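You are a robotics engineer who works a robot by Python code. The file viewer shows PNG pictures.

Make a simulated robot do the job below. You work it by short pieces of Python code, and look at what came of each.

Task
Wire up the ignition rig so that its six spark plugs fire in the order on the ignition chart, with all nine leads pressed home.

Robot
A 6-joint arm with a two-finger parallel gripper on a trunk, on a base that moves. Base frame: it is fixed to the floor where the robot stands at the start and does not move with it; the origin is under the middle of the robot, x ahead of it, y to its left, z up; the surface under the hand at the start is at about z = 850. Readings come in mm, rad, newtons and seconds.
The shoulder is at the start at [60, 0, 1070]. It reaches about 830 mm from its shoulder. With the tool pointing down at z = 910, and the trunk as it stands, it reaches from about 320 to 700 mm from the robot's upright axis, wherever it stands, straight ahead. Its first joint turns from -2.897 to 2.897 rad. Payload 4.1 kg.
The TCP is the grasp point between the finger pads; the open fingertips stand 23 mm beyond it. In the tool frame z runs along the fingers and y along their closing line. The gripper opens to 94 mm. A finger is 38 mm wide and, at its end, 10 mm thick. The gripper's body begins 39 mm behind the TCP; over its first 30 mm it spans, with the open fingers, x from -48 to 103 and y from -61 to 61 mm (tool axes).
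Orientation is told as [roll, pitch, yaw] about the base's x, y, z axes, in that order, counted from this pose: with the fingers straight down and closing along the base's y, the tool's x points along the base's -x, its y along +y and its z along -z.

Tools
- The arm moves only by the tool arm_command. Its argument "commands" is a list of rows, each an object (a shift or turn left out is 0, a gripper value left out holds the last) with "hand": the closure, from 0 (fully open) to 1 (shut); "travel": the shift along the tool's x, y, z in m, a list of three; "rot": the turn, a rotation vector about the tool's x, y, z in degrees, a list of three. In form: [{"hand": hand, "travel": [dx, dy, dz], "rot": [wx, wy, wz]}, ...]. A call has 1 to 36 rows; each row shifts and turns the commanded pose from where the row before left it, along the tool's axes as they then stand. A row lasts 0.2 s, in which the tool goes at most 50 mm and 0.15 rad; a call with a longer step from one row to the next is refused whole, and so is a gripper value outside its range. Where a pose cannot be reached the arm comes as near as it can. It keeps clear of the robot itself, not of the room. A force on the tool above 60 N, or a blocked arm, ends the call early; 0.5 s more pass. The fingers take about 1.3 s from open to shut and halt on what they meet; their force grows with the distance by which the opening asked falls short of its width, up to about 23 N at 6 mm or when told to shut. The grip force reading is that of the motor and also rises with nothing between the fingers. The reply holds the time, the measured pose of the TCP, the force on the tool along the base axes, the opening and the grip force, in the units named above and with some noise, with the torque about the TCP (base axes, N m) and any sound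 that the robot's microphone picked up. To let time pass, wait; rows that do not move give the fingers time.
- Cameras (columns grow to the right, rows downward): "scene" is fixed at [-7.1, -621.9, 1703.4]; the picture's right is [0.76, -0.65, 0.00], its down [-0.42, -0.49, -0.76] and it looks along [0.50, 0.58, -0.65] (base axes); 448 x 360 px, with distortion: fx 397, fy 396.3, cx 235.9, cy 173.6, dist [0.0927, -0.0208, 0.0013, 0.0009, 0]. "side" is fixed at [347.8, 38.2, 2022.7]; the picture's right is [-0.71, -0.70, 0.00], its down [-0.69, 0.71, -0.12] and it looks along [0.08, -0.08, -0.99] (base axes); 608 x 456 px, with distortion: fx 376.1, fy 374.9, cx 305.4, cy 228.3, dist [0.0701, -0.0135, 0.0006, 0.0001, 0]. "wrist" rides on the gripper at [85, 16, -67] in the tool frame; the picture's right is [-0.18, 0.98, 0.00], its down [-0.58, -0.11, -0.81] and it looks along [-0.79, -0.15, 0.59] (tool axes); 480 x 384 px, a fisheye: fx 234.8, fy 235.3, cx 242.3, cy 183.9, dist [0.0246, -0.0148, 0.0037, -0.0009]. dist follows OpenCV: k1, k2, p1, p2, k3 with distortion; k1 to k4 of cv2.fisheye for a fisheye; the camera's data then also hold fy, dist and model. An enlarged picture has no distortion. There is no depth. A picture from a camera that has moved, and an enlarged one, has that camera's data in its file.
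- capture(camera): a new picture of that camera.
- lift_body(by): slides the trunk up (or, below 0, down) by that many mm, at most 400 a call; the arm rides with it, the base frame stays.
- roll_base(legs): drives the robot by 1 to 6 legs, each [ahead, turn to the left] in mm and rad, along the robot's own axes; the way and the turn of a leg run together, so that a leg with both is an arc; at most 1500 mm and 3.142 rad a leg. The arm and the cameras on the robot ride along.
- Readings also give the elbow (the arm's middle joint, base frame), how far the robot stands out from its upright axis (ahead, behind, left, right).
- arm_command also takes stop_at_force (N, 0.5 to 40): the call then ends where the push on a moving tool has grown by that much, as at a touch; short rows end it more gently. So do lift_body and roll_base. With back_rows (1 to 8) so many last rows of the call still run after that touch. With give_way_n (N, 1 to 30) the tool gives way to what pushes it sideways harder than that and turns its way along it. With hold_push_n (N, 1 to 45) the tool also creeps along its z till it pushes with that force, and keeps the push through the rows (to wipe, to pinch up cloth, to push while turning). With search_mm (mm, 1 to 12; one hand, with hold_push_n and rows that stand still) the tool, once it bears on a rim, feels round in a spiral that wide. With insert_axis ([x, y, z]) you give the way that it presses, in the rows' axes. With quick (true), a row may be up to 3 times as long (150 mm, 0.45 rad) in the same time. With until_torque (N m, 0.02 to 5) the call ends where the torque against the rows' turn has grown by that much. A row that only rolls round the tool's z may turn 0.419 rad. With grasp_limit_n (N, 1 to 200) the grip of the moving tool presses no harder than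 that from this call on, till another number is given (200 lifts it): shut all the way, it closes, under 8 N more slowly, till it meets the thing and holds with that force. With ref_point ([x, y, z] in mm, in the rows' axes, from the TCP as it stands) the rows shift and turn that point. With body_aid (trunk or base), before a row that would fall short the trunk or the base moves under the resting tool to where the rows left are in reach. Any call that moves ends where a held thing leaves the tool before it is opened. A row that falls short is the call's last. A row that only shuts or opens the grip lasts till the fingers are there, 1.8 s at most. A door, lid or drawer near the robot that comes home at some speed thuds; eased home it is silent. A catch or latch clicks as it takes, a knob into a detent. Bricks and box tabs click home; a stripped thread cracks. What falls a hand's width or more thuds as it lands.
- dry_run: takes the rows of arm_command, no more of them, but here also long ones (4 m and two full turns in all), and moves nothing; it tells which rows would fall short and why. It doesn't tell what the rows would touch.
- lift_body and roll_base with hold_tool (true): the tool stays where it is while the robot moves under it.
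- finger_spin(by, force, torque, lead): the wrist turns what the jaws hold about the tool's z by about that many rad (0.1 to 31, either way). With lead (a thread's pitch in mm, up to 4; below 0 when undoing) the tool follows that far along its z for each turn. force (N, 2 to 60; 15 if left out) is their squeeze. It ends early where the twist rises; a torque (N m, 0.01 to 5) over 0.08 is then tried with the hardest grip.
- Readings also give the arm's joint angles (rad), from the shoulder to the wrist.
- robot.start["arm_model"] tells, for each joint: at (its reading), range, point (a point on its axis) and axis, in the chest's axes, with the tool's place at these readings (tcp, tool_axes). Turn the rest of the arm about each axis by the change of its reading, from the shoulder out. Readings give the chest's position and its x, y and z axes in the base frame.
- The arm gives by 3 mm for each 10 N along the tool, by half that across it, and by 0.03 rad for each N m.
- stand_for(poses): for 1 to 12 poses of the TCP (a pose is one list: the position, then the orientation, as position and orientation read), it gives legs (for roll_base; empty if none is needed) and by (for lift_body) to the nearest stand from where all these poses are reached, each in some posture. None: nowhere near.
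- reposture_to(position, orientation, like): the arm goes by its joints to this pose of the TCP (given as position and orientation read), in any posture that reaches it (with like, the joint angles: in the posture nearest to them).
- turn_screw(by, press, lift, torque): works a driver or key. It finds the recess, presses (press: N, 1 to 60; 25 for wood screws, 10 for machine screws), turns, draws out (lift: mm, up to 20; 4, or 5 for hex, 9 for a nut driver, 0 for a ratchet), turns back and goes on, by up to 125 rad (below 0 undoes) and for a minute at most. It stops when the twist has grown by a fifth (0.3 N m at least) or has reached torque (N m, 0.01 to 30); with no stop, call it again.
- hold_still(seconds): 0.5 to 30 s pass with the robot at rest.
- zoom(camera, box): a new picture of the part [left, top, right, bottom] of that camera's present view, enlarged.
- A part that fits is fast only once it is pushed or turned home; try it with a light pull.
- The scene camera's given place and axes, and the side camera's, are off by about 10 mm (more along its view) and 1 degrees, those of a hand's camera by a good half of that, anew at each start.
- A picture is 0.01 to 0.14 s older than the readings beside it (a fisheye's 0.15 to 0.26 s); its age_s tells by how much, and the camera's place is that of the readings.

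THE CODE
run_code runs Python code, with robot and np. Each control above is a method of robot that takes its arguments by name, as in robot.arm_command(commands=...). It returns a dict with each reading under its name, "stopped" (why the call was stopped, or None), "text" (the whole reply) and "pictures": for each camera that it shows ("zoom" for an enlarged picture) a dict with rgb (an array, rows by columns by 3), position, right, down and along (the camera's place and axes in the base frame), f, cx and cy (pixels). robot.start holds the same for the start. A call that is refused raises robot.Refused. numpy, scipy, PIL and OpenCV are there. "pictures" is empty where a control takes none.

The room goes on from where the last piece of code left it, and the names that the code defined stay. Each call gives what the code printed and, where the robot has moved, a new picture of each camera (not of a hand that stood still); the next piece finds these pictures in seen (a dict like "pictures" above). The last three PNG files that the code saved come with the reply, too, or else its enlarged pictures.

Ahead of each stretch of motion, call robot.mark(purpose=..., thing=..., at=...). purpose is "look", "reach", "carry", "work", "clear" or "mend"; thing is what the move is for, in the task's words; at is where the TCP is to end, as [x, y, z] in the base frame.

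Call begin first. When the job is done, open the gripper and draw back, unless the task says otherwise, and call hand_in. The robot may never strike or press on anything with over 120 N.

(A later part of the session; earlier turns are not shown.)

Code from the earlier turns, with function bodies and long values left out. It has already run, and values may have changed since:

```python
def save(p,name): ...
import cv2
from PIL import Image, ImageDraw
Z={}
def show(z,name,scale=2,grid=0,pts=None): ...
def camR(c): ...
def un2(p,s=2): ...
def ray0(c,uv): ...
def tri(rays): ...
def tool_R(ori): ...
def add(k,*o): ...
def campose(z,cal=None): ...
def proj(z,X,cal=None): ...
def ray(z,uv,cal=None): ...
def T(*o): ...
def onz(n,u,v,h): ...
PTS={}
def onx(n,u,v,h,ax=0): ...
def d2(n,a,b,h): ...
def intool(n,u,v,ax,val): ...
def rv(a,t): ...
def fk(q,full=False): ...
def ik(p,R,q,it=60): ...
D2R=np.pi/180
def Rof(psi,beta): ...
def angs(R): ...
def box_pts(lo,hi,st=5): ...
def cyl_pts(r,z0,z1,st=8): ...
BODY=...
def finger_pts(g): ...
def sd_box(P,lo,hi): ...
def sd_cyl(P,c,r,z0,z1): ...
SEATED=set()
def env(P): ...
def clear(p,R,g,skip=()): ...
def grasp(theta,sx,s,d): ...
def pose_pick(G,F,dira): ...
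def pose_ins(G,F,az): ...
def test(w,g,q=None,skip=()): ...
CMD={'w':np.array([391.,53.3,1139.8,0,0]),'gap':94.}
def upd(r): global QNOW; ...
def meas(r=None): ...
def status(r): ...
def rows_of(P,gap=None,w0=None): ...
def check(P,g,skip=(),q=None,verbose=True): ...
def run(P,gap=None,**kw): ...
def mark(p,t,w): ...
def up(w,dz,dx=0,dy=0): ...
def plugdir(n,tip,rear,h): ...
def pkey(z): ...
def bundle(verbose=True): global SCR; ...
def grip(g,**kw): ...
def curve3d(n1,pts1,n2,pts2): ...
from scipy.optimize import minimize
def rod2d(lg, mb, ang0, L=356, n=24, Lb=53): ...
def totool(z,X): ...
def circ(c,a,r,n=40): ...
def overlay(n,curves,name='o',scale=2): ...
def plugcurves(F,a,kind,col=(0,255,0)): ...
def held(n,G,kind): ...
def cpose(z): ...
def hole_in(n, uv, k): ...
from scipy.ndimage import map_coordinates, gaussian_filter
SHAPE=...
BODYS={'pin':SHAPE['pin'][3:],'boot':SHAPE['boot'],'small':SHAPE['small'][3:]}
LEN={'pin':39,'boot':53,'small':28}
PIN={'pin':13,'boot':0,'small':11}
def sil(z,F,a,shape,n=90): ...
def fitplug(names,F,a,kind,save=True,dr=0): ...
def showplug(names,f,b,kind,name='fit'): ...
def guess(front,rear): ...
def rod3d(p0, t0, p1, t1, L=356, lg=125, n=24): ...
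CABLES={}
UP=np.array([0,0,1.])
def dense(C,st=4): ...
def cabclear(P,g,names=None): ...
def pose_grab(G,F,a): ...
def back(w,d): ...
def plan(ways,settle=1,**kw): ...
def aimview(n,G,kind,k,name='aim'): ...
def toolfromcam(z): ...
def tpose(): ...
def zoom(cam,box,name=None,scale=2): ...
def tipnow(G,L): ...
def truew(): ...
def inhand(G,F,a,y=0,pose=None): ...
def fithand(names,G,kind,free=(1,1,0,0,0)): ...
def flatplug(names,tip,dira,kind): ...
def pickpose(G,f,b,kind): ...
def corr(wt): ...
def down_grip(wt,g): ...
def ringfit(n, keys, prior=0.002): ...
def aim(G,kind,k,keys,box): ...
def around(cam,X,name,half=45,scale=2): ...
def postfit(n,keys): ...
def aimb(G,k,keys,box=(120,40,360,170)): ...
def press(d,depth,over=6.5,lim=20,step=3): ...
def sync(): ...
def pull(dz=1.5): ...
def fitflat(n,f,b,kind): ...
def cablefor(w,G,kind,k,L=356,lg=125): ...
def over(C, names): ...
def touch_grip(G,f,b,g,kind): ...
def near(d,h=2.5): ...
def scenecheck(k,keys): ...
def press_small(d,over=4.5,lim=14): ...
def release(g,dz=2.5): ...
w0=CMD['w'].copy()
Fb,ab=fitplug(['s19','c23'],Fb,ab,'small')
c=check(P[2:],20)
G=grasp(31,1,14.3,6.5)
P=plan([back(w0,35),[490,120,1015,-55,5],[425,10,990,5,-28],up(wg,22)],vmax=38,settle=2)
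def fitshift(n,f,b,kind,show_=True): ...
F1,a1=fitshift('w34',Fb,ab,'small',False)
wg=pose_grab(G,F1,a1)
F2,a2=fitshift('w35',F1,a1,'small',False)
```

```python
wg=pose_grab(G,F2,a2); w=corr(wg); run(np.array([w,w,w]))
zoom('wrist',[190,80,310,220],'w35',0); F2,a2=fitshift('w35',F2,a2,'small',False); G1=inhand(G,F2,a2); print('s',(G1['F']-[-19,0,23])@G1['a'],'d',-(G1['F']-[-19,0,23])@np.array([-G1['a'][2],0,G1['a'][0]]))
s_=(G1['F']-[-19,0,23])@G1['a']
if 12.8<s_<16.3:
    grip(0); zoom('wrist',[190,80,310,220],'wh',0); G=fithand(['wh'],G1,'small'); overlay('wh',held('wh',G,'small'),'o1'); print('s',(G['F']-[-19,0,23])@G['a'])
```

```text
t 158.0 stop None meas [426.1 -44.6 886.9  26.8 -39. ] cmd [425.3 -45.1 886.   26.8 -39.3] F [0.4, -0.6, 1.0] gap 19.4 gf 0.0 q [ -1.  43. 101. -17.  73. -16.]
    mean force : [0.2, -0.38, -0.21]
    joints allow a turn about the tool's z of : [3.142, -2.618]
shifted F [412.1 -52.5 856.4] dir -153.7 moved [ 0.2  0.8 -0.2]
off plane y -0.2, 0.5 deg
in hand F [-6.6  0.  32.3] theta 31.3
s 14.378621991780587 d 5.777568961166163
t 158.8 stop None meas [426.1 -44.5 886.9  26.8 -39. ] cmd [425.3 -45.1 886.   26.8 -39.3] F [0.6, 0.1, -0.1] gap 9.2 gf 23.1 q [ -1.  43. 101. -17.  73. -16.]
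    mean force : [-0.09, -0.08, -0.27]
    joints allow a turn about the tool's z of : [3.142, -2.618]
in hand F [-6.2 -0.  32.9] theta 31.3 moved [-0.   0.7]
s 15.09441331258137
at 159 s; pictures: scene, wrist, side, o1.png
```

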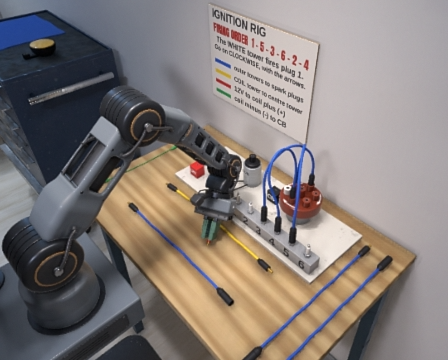

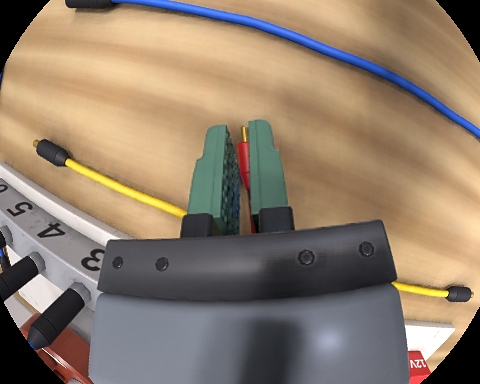

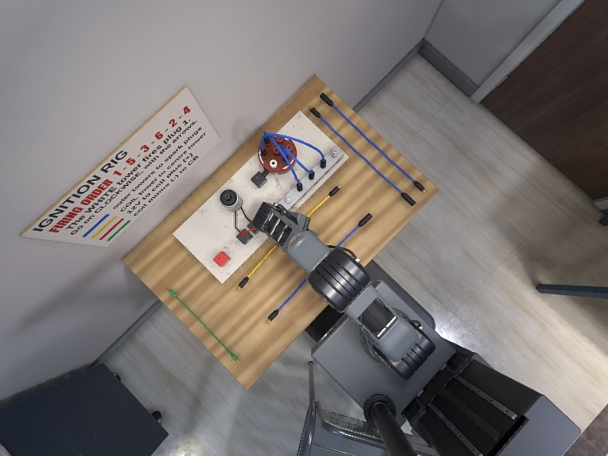

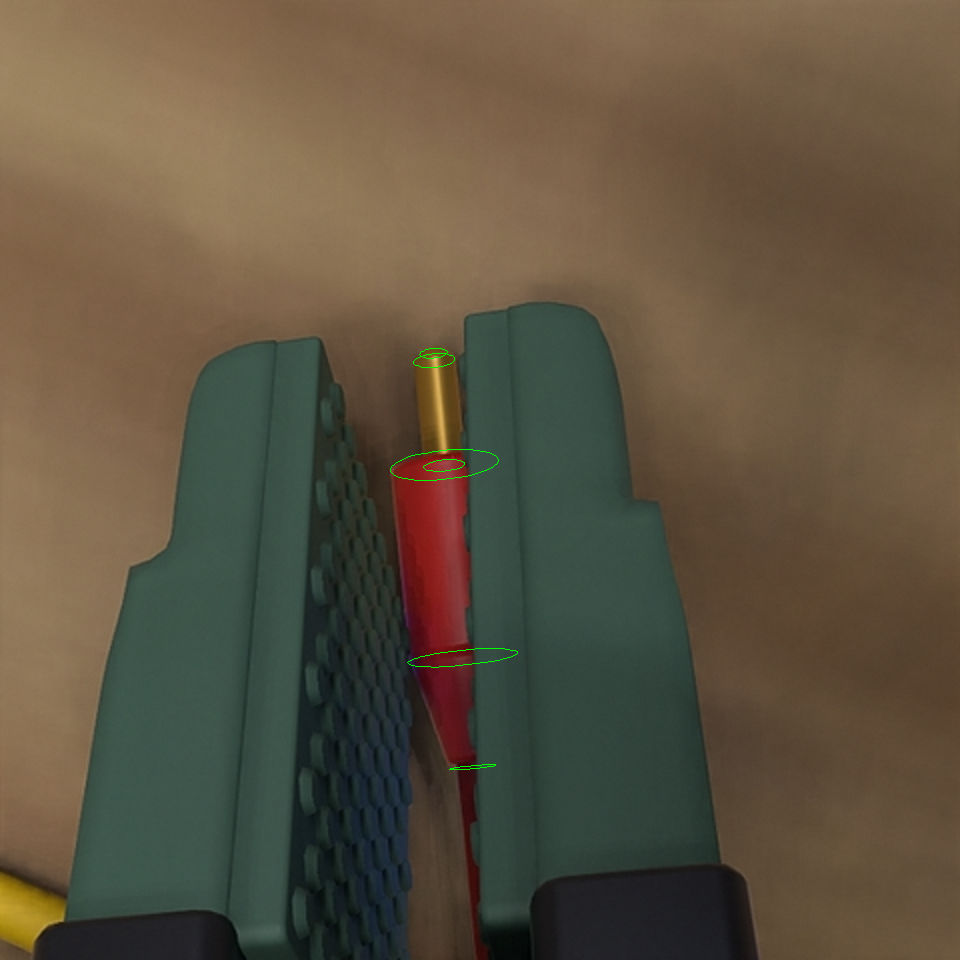

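```python
sync(); w0=CMD['w'].copy(); wi=pose_ins(G,PTS['12V']+[0,0,10.7+7],90); print(wi)
P=plan([[432,-28,930,20,-26],[440,70,975,-15,2],[495,185,972,-62,22],wi],vmax=28,wmax=6.5,settle=2)
c=check(P[2:],10)
print([int(np.linalg.norm(x[:3]+Rof(*x[3:])@(G['F']-28*G['a'])-PTS['PL']-28*UP)) for x in P])
if c['ok']:
    mark('carry','red lead, second plug to 12V',wi)
    r=run(P)
    zoom('wrist',[190,80,310,220],'wh',0); G=fithand(['wh'],G,'small')
    d=aim(G,'small','12V',[],[195,70,285,155])
    around('scene',PTS['12V']+[0,0,20],'c22',scale=0); overlay('c22',held('c22',G,'small'),'o2',3)
```

```text
[564.9 206.1 942.6 -90.   31.3]
rows 24 ikerr 0.000 limit margin [132.  64.  27. 136.  35.  42.] max dq 12 min|q6| 40 qend [-31.  54.  65. -27.  80. 130.] clear [(16.3, 'finger', '12V', 21), (16.3, 'finger', '12V', 22), (16.3, 'finger', '12V', 23)]
[189, 179, 167, 157, 147, 138, 131, 125, 120, 115, 111, 107, 104, 102, 102, 103, 104, 105, 105, 103, 100, 97, 96, 96, 96, 96]
t 164.2 stop None meas [566.3 207.3 942.6 -89.8  31.5] cmd [564.9 206.1 942.6 -90.   31.3] F [0.8, -0.3, -0.1] gap 9.1 gf 23.4 q [-30.  54.  65. -27.  80. 130.]
    mean force : [0.15, 0.1, 0.09]
    joints allow a turn about the tool's z of : [0.698, -5.236]
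in hand F [-5.7 -0.2 33.8] theta 31.3 moved [-0.2  1. ]
ring shift [-0.6  2.2 -1.6] [1.5]
offset [-0.3  3.1 -4.6] tilt [ 0. -0.]
at 164 s; pictures: scene, wrist, side, aim.png, o2.png
```

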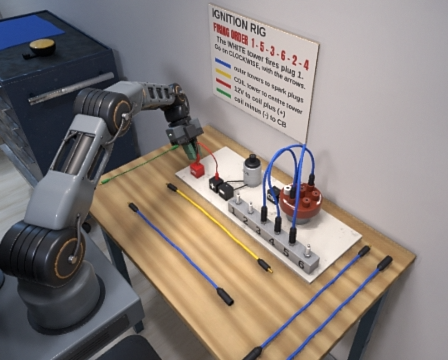

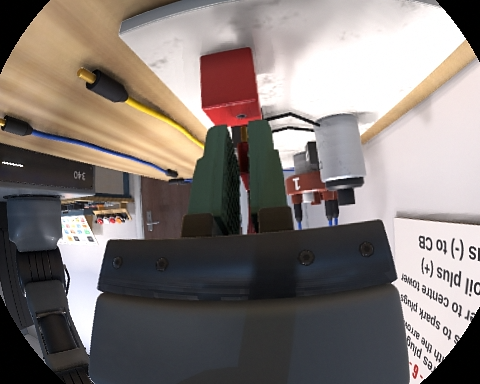

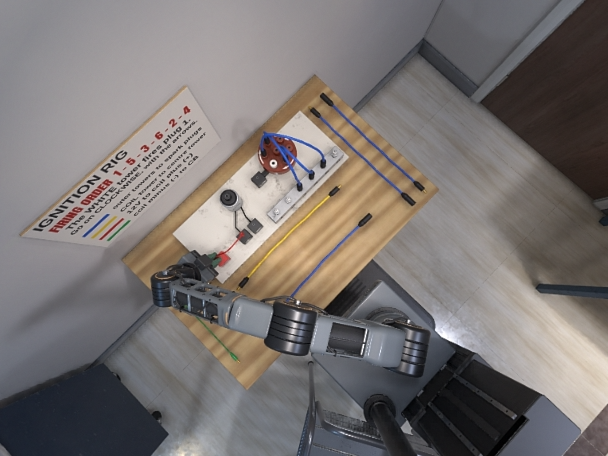

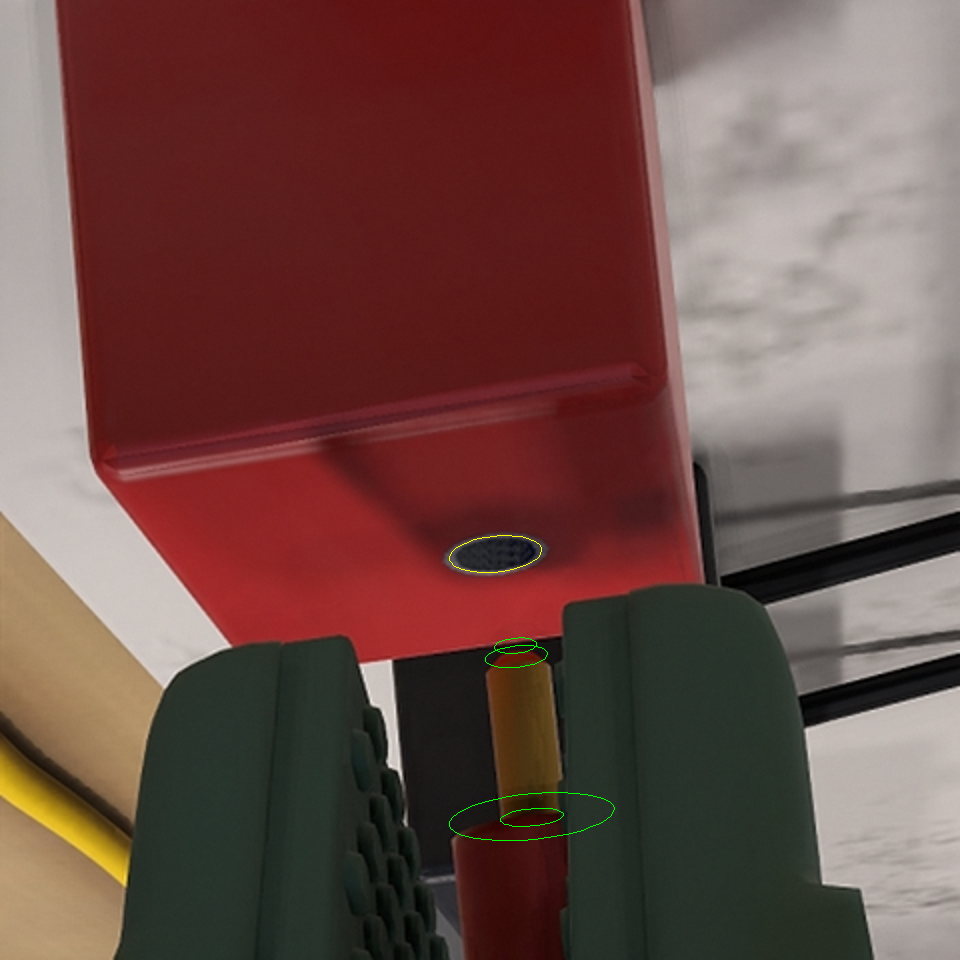

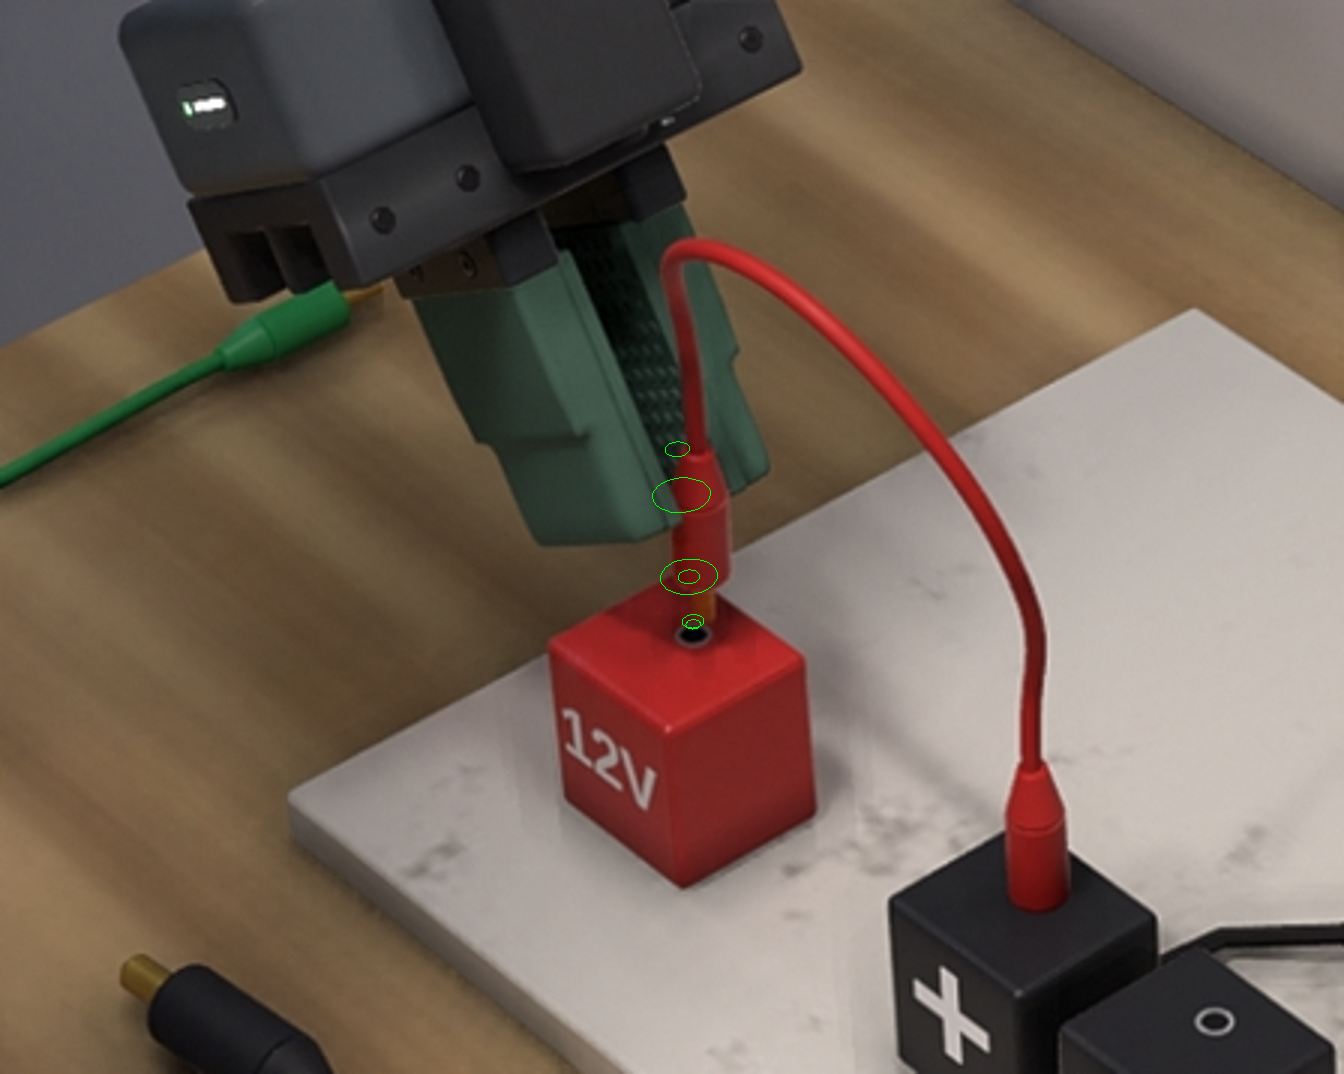

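```python
def crop(n,X,half,name,size=900,gamma=.7):
    z=Z[n]; c=proj(z,X); p,R=campose(z); h=half*z['f']/abs((X-p)@R[:,2]); k=size/2/h
    M=np.array([[k,0,size/2-k*c[0]],[0,k,size/2-k*c[1]]]); t=cv2.warpAffine(z['rgb'],M,(size,size),flags=cv2.INTER_CUBIC); t=(255*(t/255.)**gamma).astype(np.uint8)
    z2=dict(z); z2['rgb']=cv2.resize(t,(size//2,size//2),interpolation=cv2.INTER_AREA); z2['f']=z['f']*k/2
    z2['cx']=(k*z['cx']+M[0,2]+.5)/2-.5; z2['cy']=(k*z['cy']+M[1,2]+.5)/2-.5; Z[name]=z2; Image.fromarray(t).save(name+'.png')
crop('c22',PTS['12V']+[0,0,17],24,'k1'); zoom('wrist',[195,90,300,215],'wh',0); crop('wh',PTS['12V']+[0,0,17],24,'k2')
around('side',PTS['12V']+[0,0,20],'s20',scale=0); crop('s20',PTS['12V']+[0,0,17],30,'k3')
```

```text
at 164 s; pictures: k1.png, k2.png, k3.png
```

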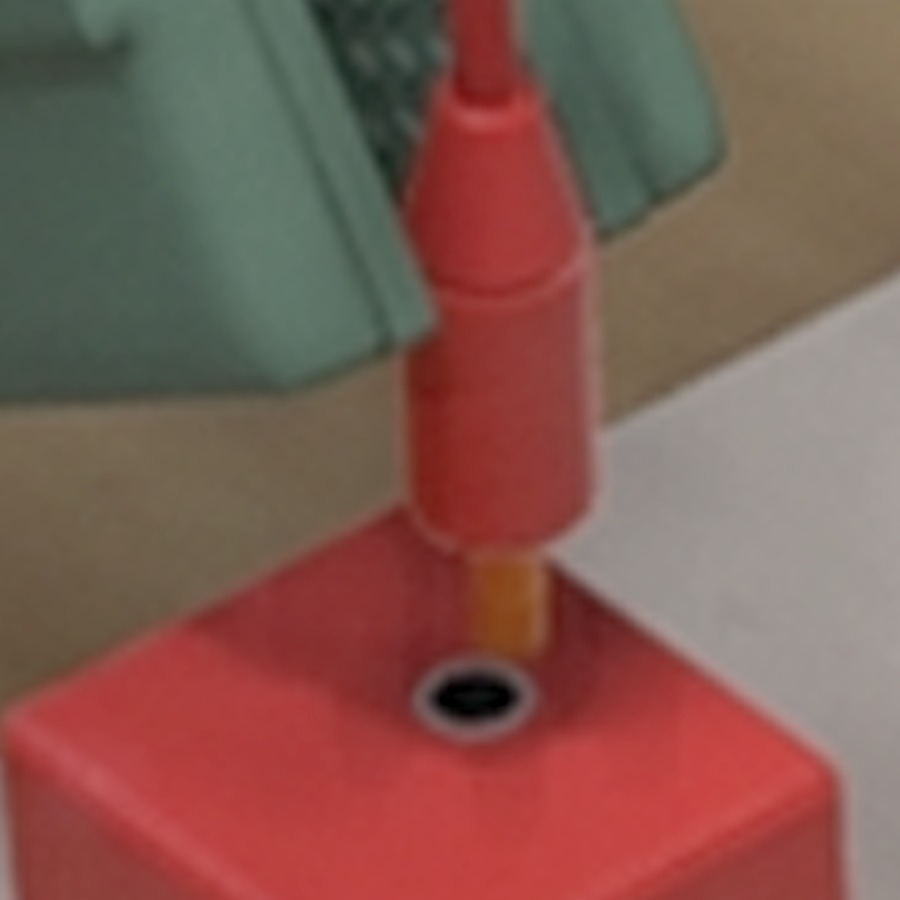

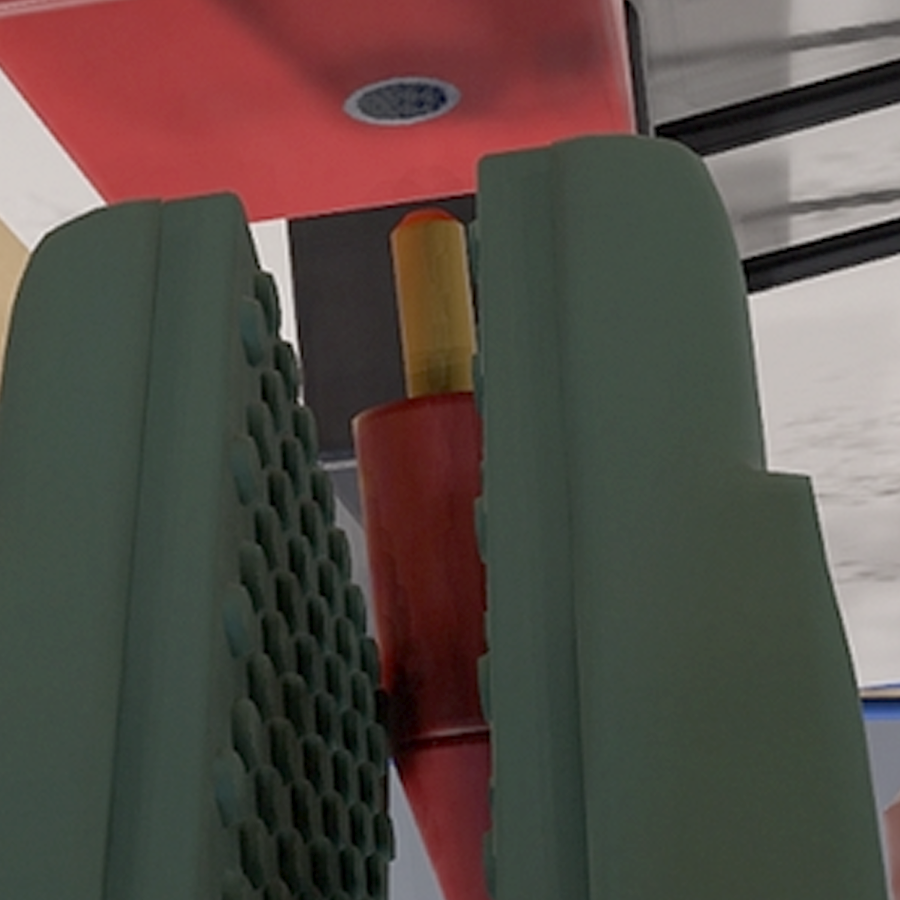

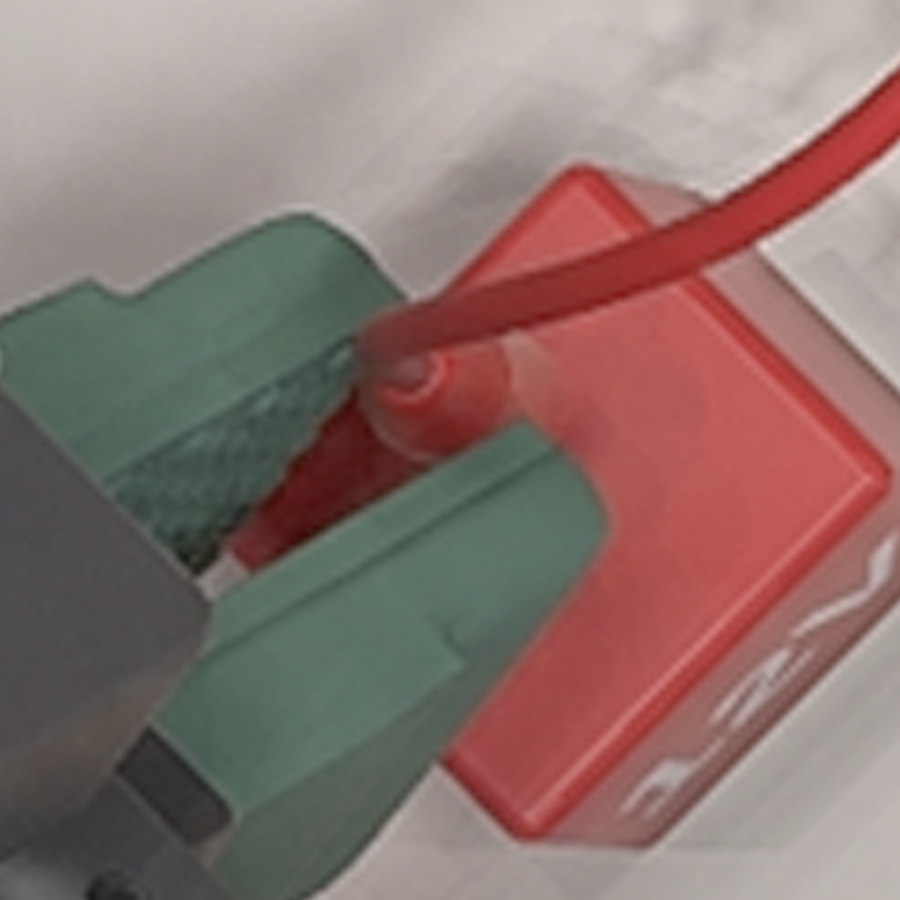

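```python
def relray(n,uv,ring,k):
    o,d=ray(Z[n],un2(ring)); sh=PTS[k]-(o+d*((PTS[k]-o)@d)); o2,d2=ray(Z[n],un2(uv)); return o2+sh,d2
R1,R2=(476,698),(402,101)
tip,e=tri([relray('k1',(513,645),R1,'12V'),relray('k2',(427,216),R2,'12V')]); print('tip',tip-PTS['12V'],e)
face,e=tri([relray('k1',(505,492),R1,'12V'),relray('k2',(447,412),R2,'12V')]); print('face',face-PTS['12V'],e)
top,e=tri([relray('k1',(486,92),R1,'12V'),ray(Z['k3'],un2((408,372)))]); print('top',top-PTS['12V'],e)
a=tip-top; print(np.linalg.norm(a),np.degrees(a[:2]/np.linalg.norm(a)))
# tilt in y from the scene picture alone, with x held
p=[]
for uv in [(513,645),(505,492),(495,238),(486,92)]:
    o,dd=relray('k1',uv,R1,'12V'); p.append(o+dd*(tip[0]-o[0])/dd[0]); print(p[-1]-PTS['12V'])
print('cube corners',[onz('k3',*c,899.5)-PTS['12V'] for c in [(582,163),(893,475),(527,843)]])
```

```text
tip [ 0.4 -3.3  5.3] [np.float64(0.009703727498410765), np.float64(0.009703727498614393)]
face [ 0.4 -3.9 16.2] [np.float64(0.029790089358024362), np.float64(0.029790089358286486)]
top [ 0.5 -5.  43.5] [np.float64(0.034087393931660215), np.float64(0.03408739393157182)]
38.18123487000218 [-0.2  2.7]
[ 0.4 -3.3  5.4]
[ 0.4 -3.8 16.1]
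[ 0.4 -4.9 33.8]
[ 0.4 -5.3 43.7]
cube corners [array([ 11. , -17.5,  -0.5]), array([-19.2, -17.6,  -0.5]), array([-19.4,  17. ,  -0.5])]
at 164 s; pictures: none, as the robot has not moved
```

```python
def settheta(G,th,kind,F=None):
    G=dict(G); F=G['F'] if F is None else np.array(F); t=F+PIN[kind]*G['a']; G['a']=np.array([np.sin(th*D2R),0,np.cos(th*D2R)]); G['F']=t-PIN[kind]*G['a']; G['theta']=th; return G
def near(d,h=2.5,dbeta=0,kind='small'):
    w0=CMD['w'].copy(); t=G['F']+PIN[kind]*G['a']; w=w0+[d[0],d[1],d[2]+h,0,dbeta]; w[:3]+=Rof(*w0[3:])@t-Rof(*w[3:])@t
    w1=w.copy(); w1[2]=(w0[2]+w[2])/2
    return run(np.array([w1,w,w,w]))
G=settheta(G,34.1,'small',F=(-6.2,-.1,32.9))
mark('work','press the red lead into 12V',up(CMD['w'],-16,-.4,3.3))
near(np.array([-.4,3.3,-5.3]),2.5,2.0)
d=aim(G,'small','12V',[],[205,85,285,160])
around('scene',PTS['12V']+[0,0,20],'c22',scale=0); crop('c22',PTS['12V']+[0,0,8],16,'k1')
```

```text
t 165.0 stop None meas [566.9 211.4 938.8 -89.9  33.5] cmd [564.5 210.6 939.  -90.   33.3] F [-0.3, 0.2, 0.5] gap 9.1 gf 23.0 q [-31.  56.  63. -29.  82. 131.]
    mean force : [-0.04, -0.08, -0.51]
    joints allow a turn about the tool's z of : [0.698, -5.236]
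ring shift [-0.4  1.6 -0. ] [1.5]
offset [-0.8 -1.7 -3.5] tilt [0.2 0.7]
at 165 s; pictures: scene, wrist, side, aim.png, k1.png
```

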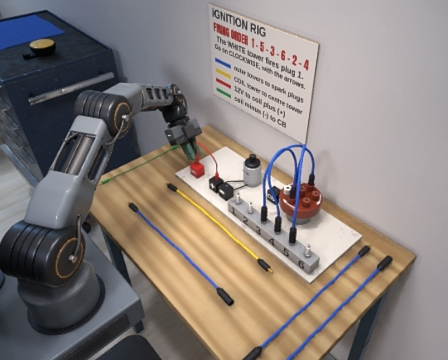

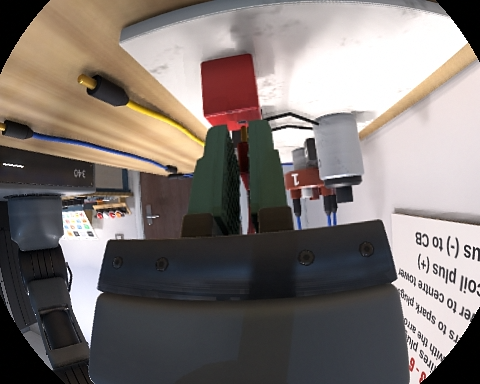

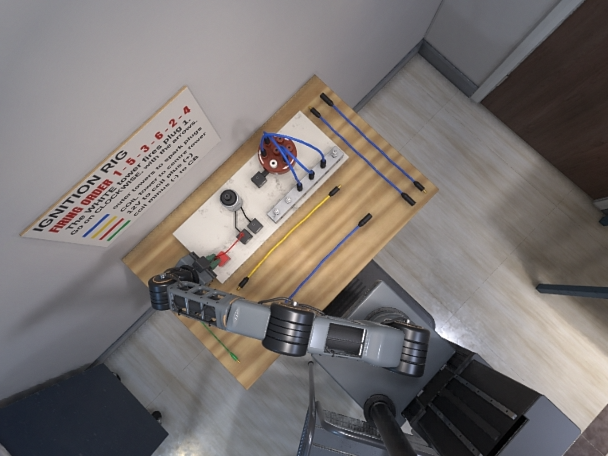

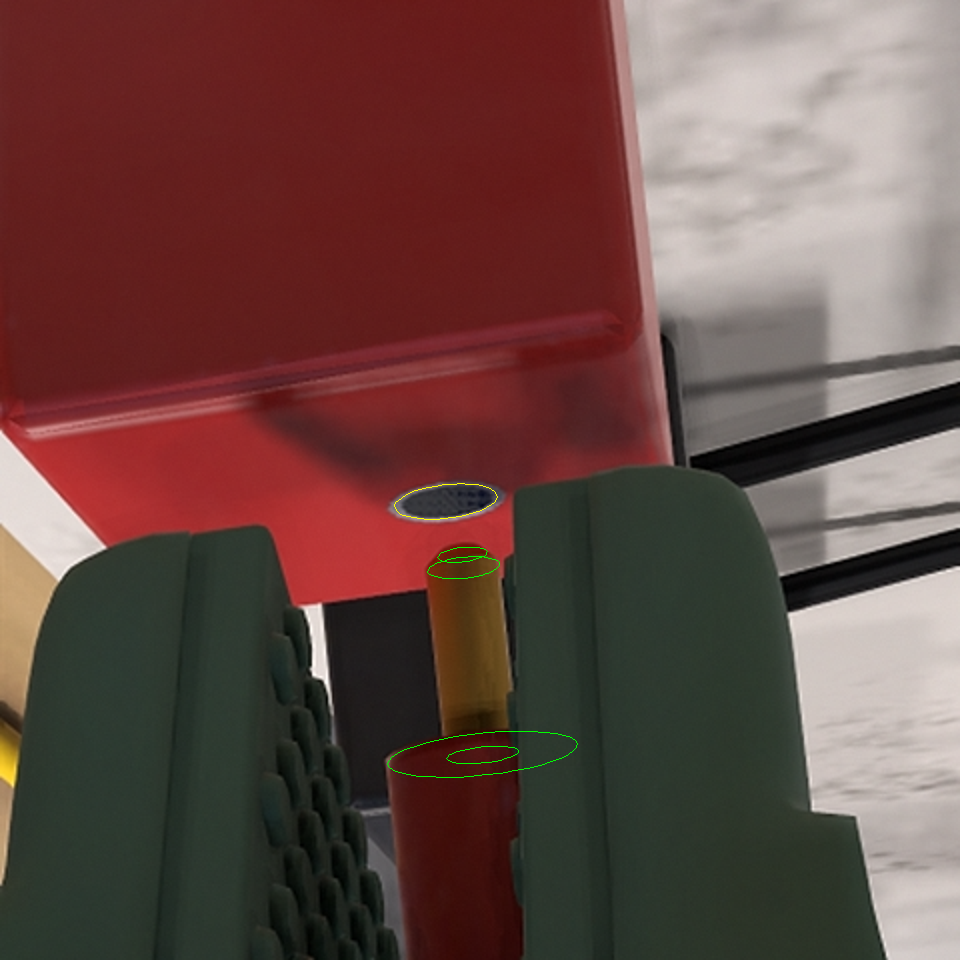

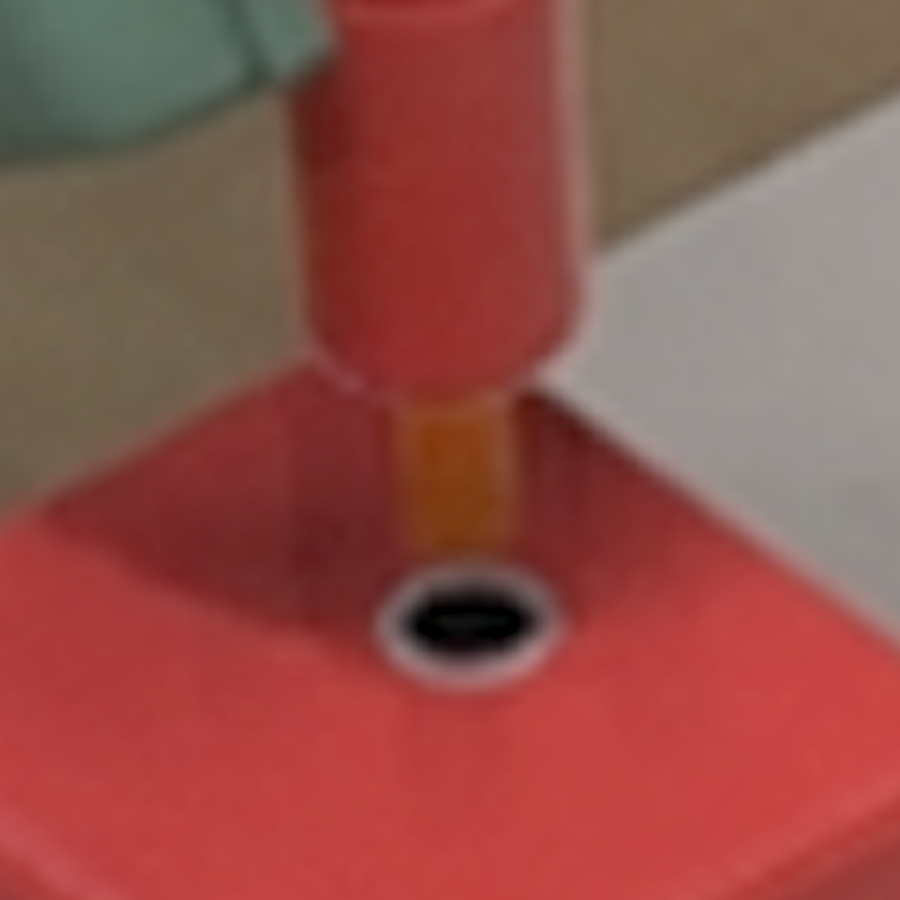

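```python
tip,e=tri([relray('k1',(463,545),(469,625),'12V'),relray('wa',(463,551),(447,501),'12V')]); d=PTS['12V']-tip; print(d,e)
if np.hypot(d[0],d[1])<1.6:
    r=press_small(d,over=4,lim=14)
    zoom('wrist',[205,95,285,170],'w31'); around('scene',PTS['12V']+[0,0,12],'c22')
```

```text
[-0.6 -0.7 -3. ] [np.float64(0.07446306645616092), np.float64(0.07446306645608866)]
t 167.8 stop None meas [565.5 210.3 925.7 -89.9  33.8] cmd [563.9 209.9 921.3 -90.   33.3] F [1.2, 1.1, 6.3] gap 9.1 gf 22.5 q [-32.  57.  63. -29.  80. 132.]
    mean force : [1.08, 0.54, 6.78]
    joints allow a turn about the tool's z of : [0.698, -5.236]
    heard : snap
went 14.0 of 13.7
at 168 s; pictures: scene, wrist, side, w31.png, c22.png
```

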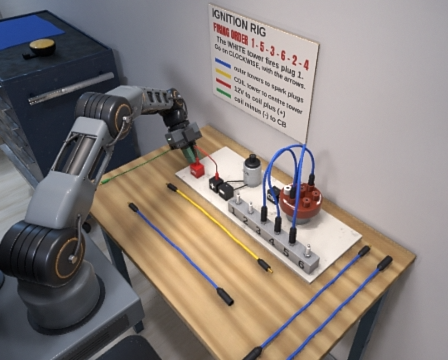

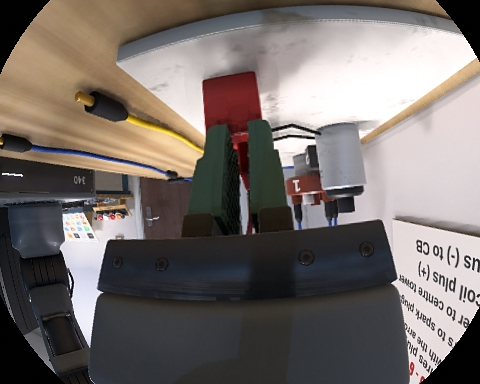

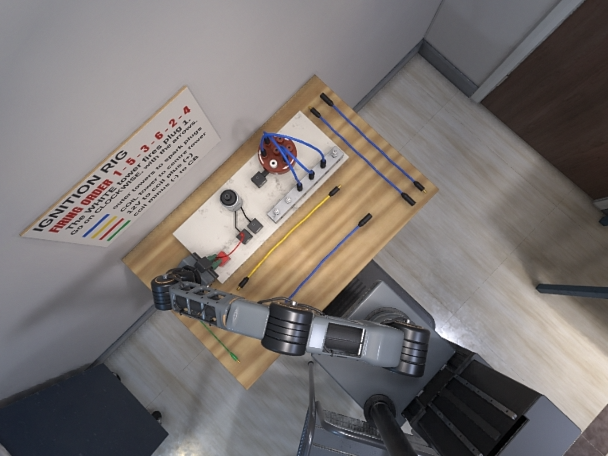

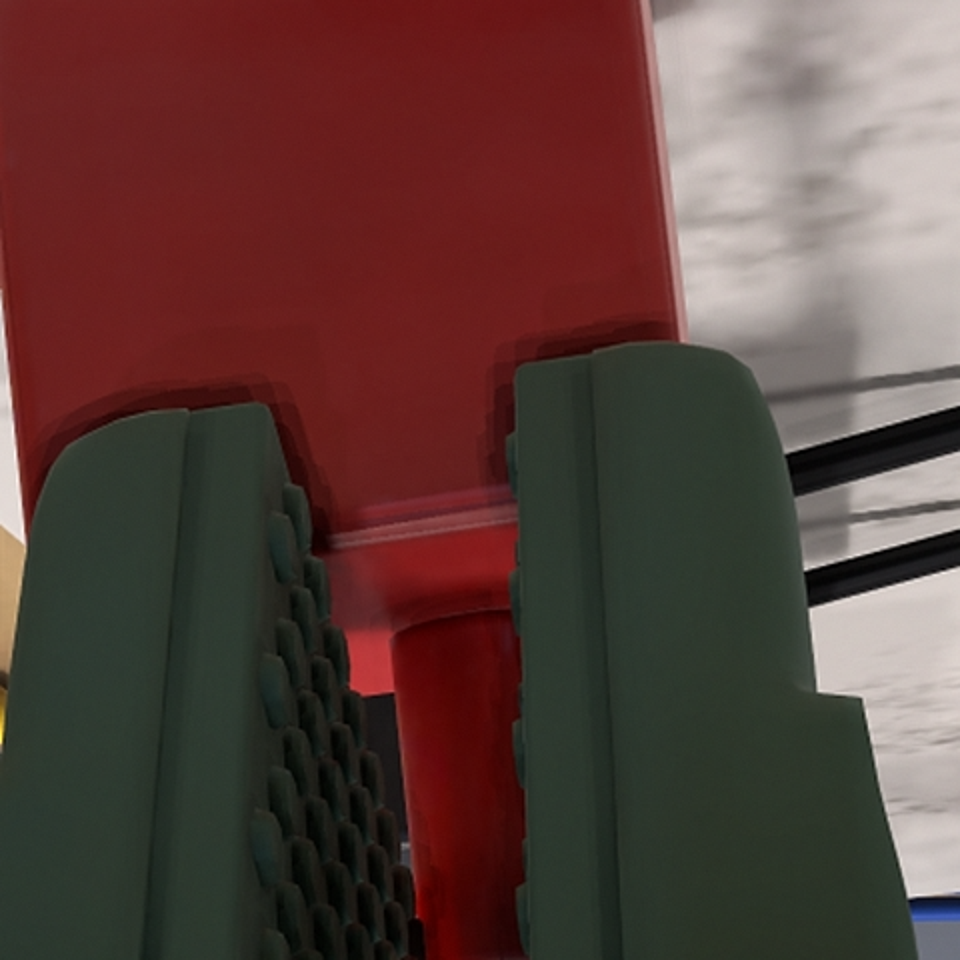

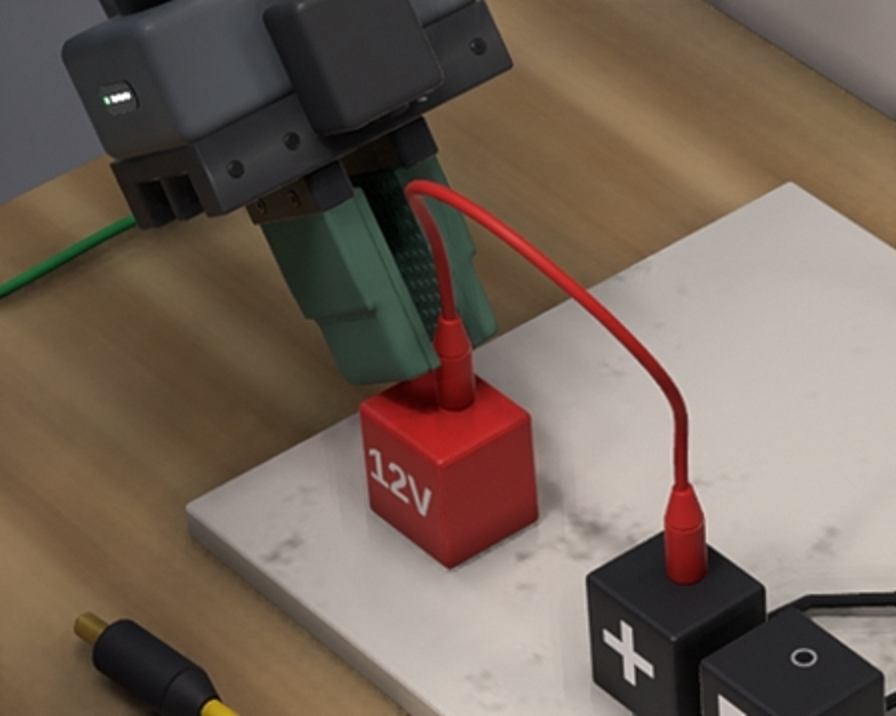

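```python
SEATED.add('12V'); CABLES['red']=rod3d(PTS['PL']+28*UP,UP,PTS['12V']+28*UP,UP,L=234,lg=85); print(CABLES['red'][:,2].max())
BODY['cam']=np.vstack([box_pts((76,2,-108),(104,32,-56),5),box_pts((90,2,-108),(116,32,-70),6),box_pts((30,6,-104),(85,24,-84),8)])
Gs=grasp(26,1,13,5.9)
for az in (130,137,145,180,275,283,290,300):
    w=pose_ins(Gs,PTS['MI'],az); print('MI',az,test(w,10,q=np.radians([-5,40,90,0,40,-w[3]]))); cabclear([w],10,['red','B'])
for th,s in ((26,13),(30,15),(33,17)):
  Gs=grasp(th,1,s,6)
  for az in (150,175,180,183,187):
    w=pose_ins(Gs,PTS['CB'],az); print('CB',th,az,test(w,10,q=np.radians([5,40,90,0,20,-w[3]])))
around('side',PTS['gN'],'s21'); 
```

```text
1019.7800831043775
MI 130 ([-15, 34, 104, -40, 38, 97], np.float64(0.0), [(-3.3, 'finger', 'PL'), (-1.1, 'finger', 'MI'), (28.7, 'body', 'PL'), (36.4, 'finger', 'board')])
B [149]
red [-1]
MI 137 ([-15, 32, 106, -42, 34, 91], np.float64(0.0), [(-2.3, 'finger', 'PL'), (-0.8, 'finger', 'MI'), (30.5, 'body', 'PL'), (36.4, 'finger', 'board')])
B [143]
red [-1]
MI 145 ([-13, 31, 109, -43, 29, 84], np.float64(0.0), [(-1.2, 'finger', 'PL'), (0.2, 'finger', 'MI'), (32.4, 'body', 'PL'), (36.0, 'finger', 'rail')])
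B [136]
red [-2]
MI 180 ([-6, 27, 115, -14, 12, 19], np.float64(0.0), [(0.2, 'finger', 'MI'), (13.0, 'finger', 'PL'), (31.1, 'body', 'P1'), (34.6, 'finger', 'rail')])
B [118]
red [9]
MI 275 ([6, 42, 88, 30, 58, -119], np.float64(0.0), [(-1.0, 'cam', 'P3'), (-0.5, 'cam', 'P2'), (1.5, 'finger', 'MI'), (10.1, 'body', 'P1')])
B [3]
red [38]
MI 283 ([6, 44, 84, 28, 63, -124], np.float64(0.0), [(1.2, 'finger', 'MI'), (9.4, 'body', 'P1'), (13.7, 'cam', 'P2'), (14.9, 'finger', 'rail')])
B [19]
red [37]
MI 290 ([5, 46, 81, 26, 67, -128], np.float64(0.0), [(0.5, 'finger', 'MI'), (6.8, 'cam', 'cap'), (9.4, 'body', 'P1'), (11.4, 'cam', 'W')])
B [25]
red [35]
MI 300 ([4, 49, 76, 22, 72, -134], np.float64(0.0), [(1.7, 'finger', 'MI'), (3.2, 'cam', 'cap'), (5.0, 'cam', 'W'), (5.4, 'body', 'coil')])
B [36]
red [33]
CB 26 150 ([2, 42, 89, -26, 28, 49], np.float64(0.0), [(-1.1, 'finger', 'CB'), (14.9, 'body', 'coil'), (15.5, 'finger', 'cap'), (21.4, 'body', 'W')])
CB 26 175 ([6, 40, 92, 2, 22, -3], np.float64(0.0), [(-0.5, 'cam', 'P1'), (0.2, 'finger', 'CB'), (9.2, 'body', 'W'), (13.2, 'finger', 'cap')])
CB 26 180 ([7, 41, 92, 9, 22, -14], np.float64(0.0), [(0.2, 'finger', 'CB'), (0.6, 'cam', 'P1'), (6.6, 'body', 'W'), (11.9, 'cam', 'P2')])
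CB 26 183 ([8, 41, 91, 12, 23, -21], np.float64(0.0), [(0.2, 'finger', 'CB'), (4.6, 'cam', 'P1'), (5.7, 'body', 'W'), (5.8, 'cam', 'P2')])
CB 26 187 ([9, 41, 91, 17, 24, -30], np.float64(0.0), [(-0.4, 'cam', 'P2'), (0.2, 'finger', 'CB'), (3.4, 'body', 'W'), (9.5, 'body', 'cap')])
CB 30 150 ([1, 41, 92, -36, 24, 59], np.float64(0.0), [(-1.1, 'finger', 'CB'), (14.6, 'body', 'coil'), (15.5, 'finger', 'cap'), (21.9, 'cam', 'MI')])
CB 30 175 ([6, 39, 95, 3, 16, -4], np.float64(0.0), [(-3.9, 'cam', 'P1'), (-0.3, 'finger', 'CB'), (10.3, 'body', 'W'), (13.5, 'finger', 'cap')])
CB 30 180 ([8, 40, 95, 13, 16, -19], np.float64(0.0), [(-1.7, 'cam', 'P1'), (0.4, 'finger', 'CB'), (8.2, 'body', 'W'), (11.9, 'cam', 'P2')])
CB 30 183 ([8, 40, 95, 19, 17, -28], np.float64(0.0), [(0.0, 'finger', 'CB'), (3.9, 'cam', 'P1'), (5.8, 'cam', 'P2'), (6.0, 'body', 'W')])
CB 30 187 ([9, 40, 94, 25, 19, -38], np.float64(0.0), [(-2.3, 'cam', 'P2'), (-0.8, 'finger', 'CB'), (4.9, 'body', 'W'), (8.5, 'body', 'cap')])
CB 33 150 ([1, 40, 94, -45, 22, 68], np.float64(0.0), [(-1.0, 'finger', 'CB'), (14.5, 'body', 'coil'), (15.5, 'finger', 'cap'), (16.3, 'cam', 'MI')])
CB 33 175 ([6, 39, 97, 4, 11, -5], np.float64(0.0), [(-3.9, 'cam', 'P1'), (-0.5, 'finger', 'CB'), (12.0, 'body', 'W'), (13.7, 'finger', 'cap')])
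CB 33 180 ([8, 39, 97, 20, 12, -26], np.float64(0.0), [(-2.0, 'cam', 'P1'), (-0.0, 'finger', 'CB'), (9.1, 'body', 'W'), (11.8, 'cam', 'P2')])
CB 33 183 ([8, 39, 97, 28, 13, -37], np.float64(0.0), [(-0.5, 'finger', 'CB'), (4.0, 'cam', 'P1'), (5.7, 'cam', 'P2'), (7.4, 'body', 'W')])
CB 33 187 ([9, 39, 96, 35, 15, -48], np.float64(0.0), [(-2.5, 'cam', 'P2'), (-0.5, 'finger', 'CB'), (5.0, 'body', 'W'), (7.8, 'body', 'cap')])
at 168 s; pictures: s21.png
```

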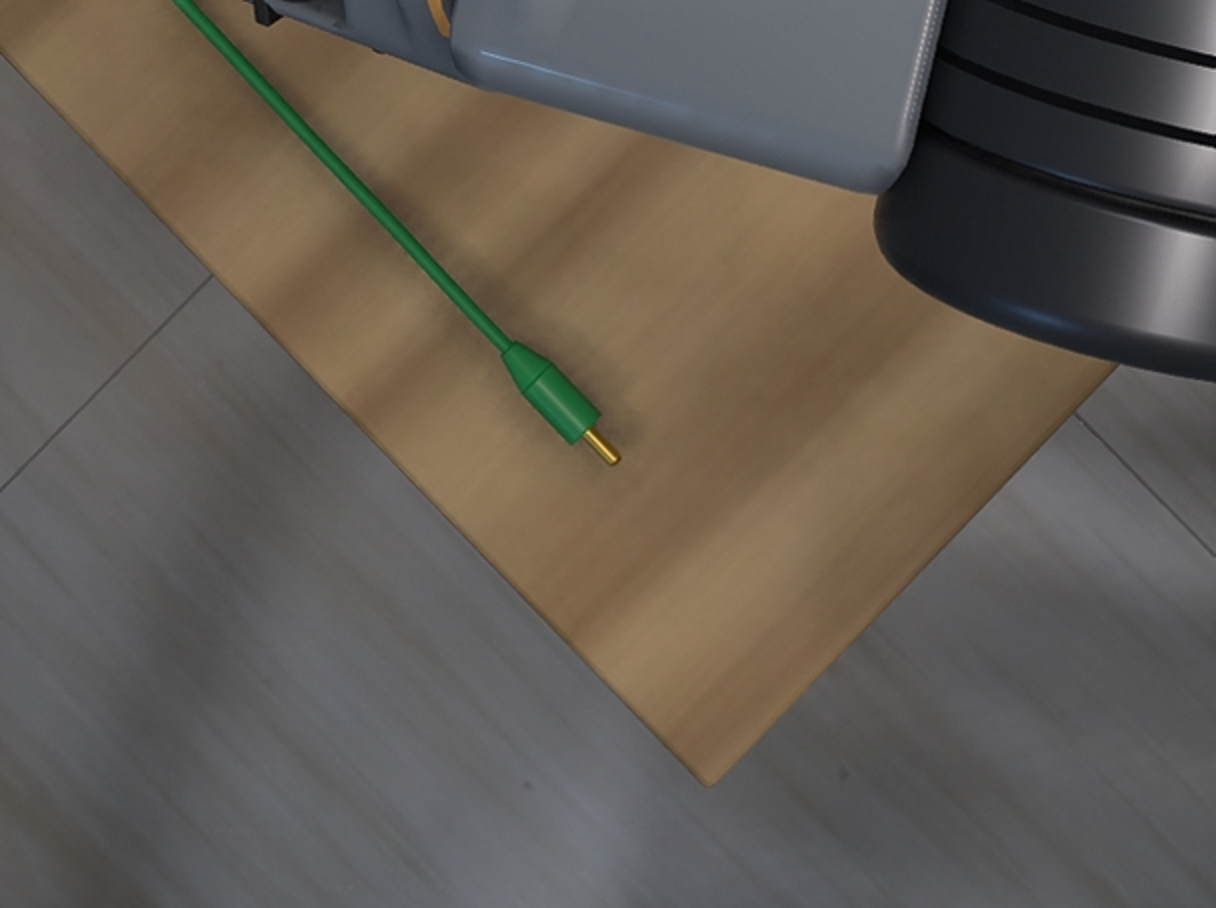

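```python
import inspect
zoom('scene',[60,20,448,330],'sA',1)
zoom('side',[150,60,520,340],'dA',1)
print(Z['sA']['rgb'].shape)
```

```text
(358, 448, 3)
at 168 s; pictures: sA.png, dA.png
```

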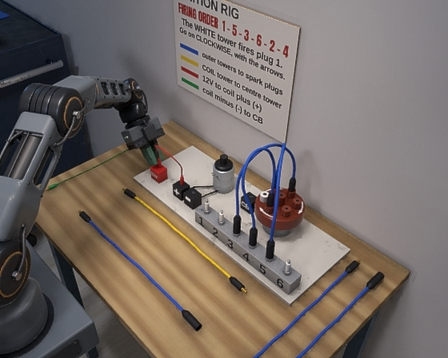

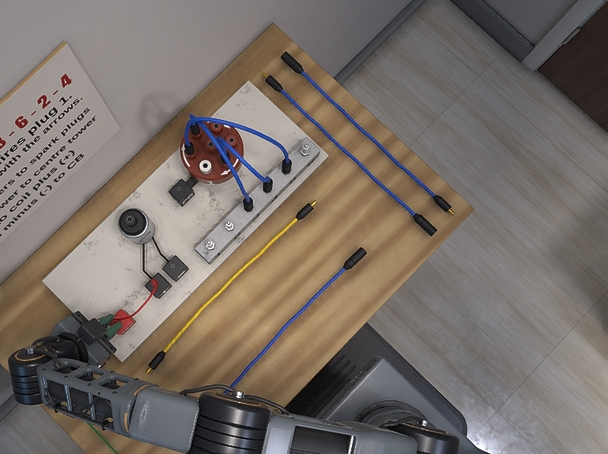

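```python
around('scene',(325,361,855),'s40',45,2); around('side',(325,361,855),'d40',45,2)
print([k for k in Z.keys()][-30:])
print(G)
print({k:v.round().tolist()[::4] for k,v in CABLES.items()})
```

```text
['w29', 'w30', 'w31', 's14', 'c17', 'w32', 'wh', 'w33', 's15', 'c18', 'w34', 'c19', 's16', 's17', 'c20', 's18', 'c21', 'c22', 's19', 'c23', 'w35', 'k1', 'k2', 's20', 'k3', 's21', 'sA', 'dA', 's40', 'd40']
{'theta': 34.1, 'sx': 1, 'a': array([0.6, 0. , 0.8]), 'n': array([-0.9,  0. ,  0.5]), 'F': array([-6.6, -0.1, 33.2])}
{'E': [[621.0, -155.0, 997.0], [623.0, -154.0, 1056.0], [603.0, -161.0, 1110.0], [550.0, -177.0, 1121.0], [519.0, -187.0, 1075.0], [527.0, -184.0, 1017.0], [542.0, -180.0, 960.0]], 'B': [[697.0, -155.0, 996.0], [690.0, -154.0, 1054.0], [656.0, -148.0, 1102.0], [600.0, -139.0, 1112.0], [555.0, -132.0, 1076.0], [540.0, -130.0, 1019.0], [542.0, -130.0, 960.0]], 'A': [[678.0, -122.0, 996.0], [670.0, -128.0, 1054.0], [641.0, -151.0, 1099.0], [596.0, -187.0, 1108.0], [559.0, -216.0, 1074.0], [543.0, -228.0, 1019.0], [542.0, -229.0, 960.0]], 'red': [[565.0, 89.0, 928.0], [565.0, 89.0, 967.0], [565.0, 103.0, 1003.0], [565.0, 136.0, 1020.0], [565.0, 170.0, 1003.0], [565.0, 184.0, 967.0], [565.0, 184.0, 928.0]]}
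at 168 s; pictures: s40.png, d40.png
```

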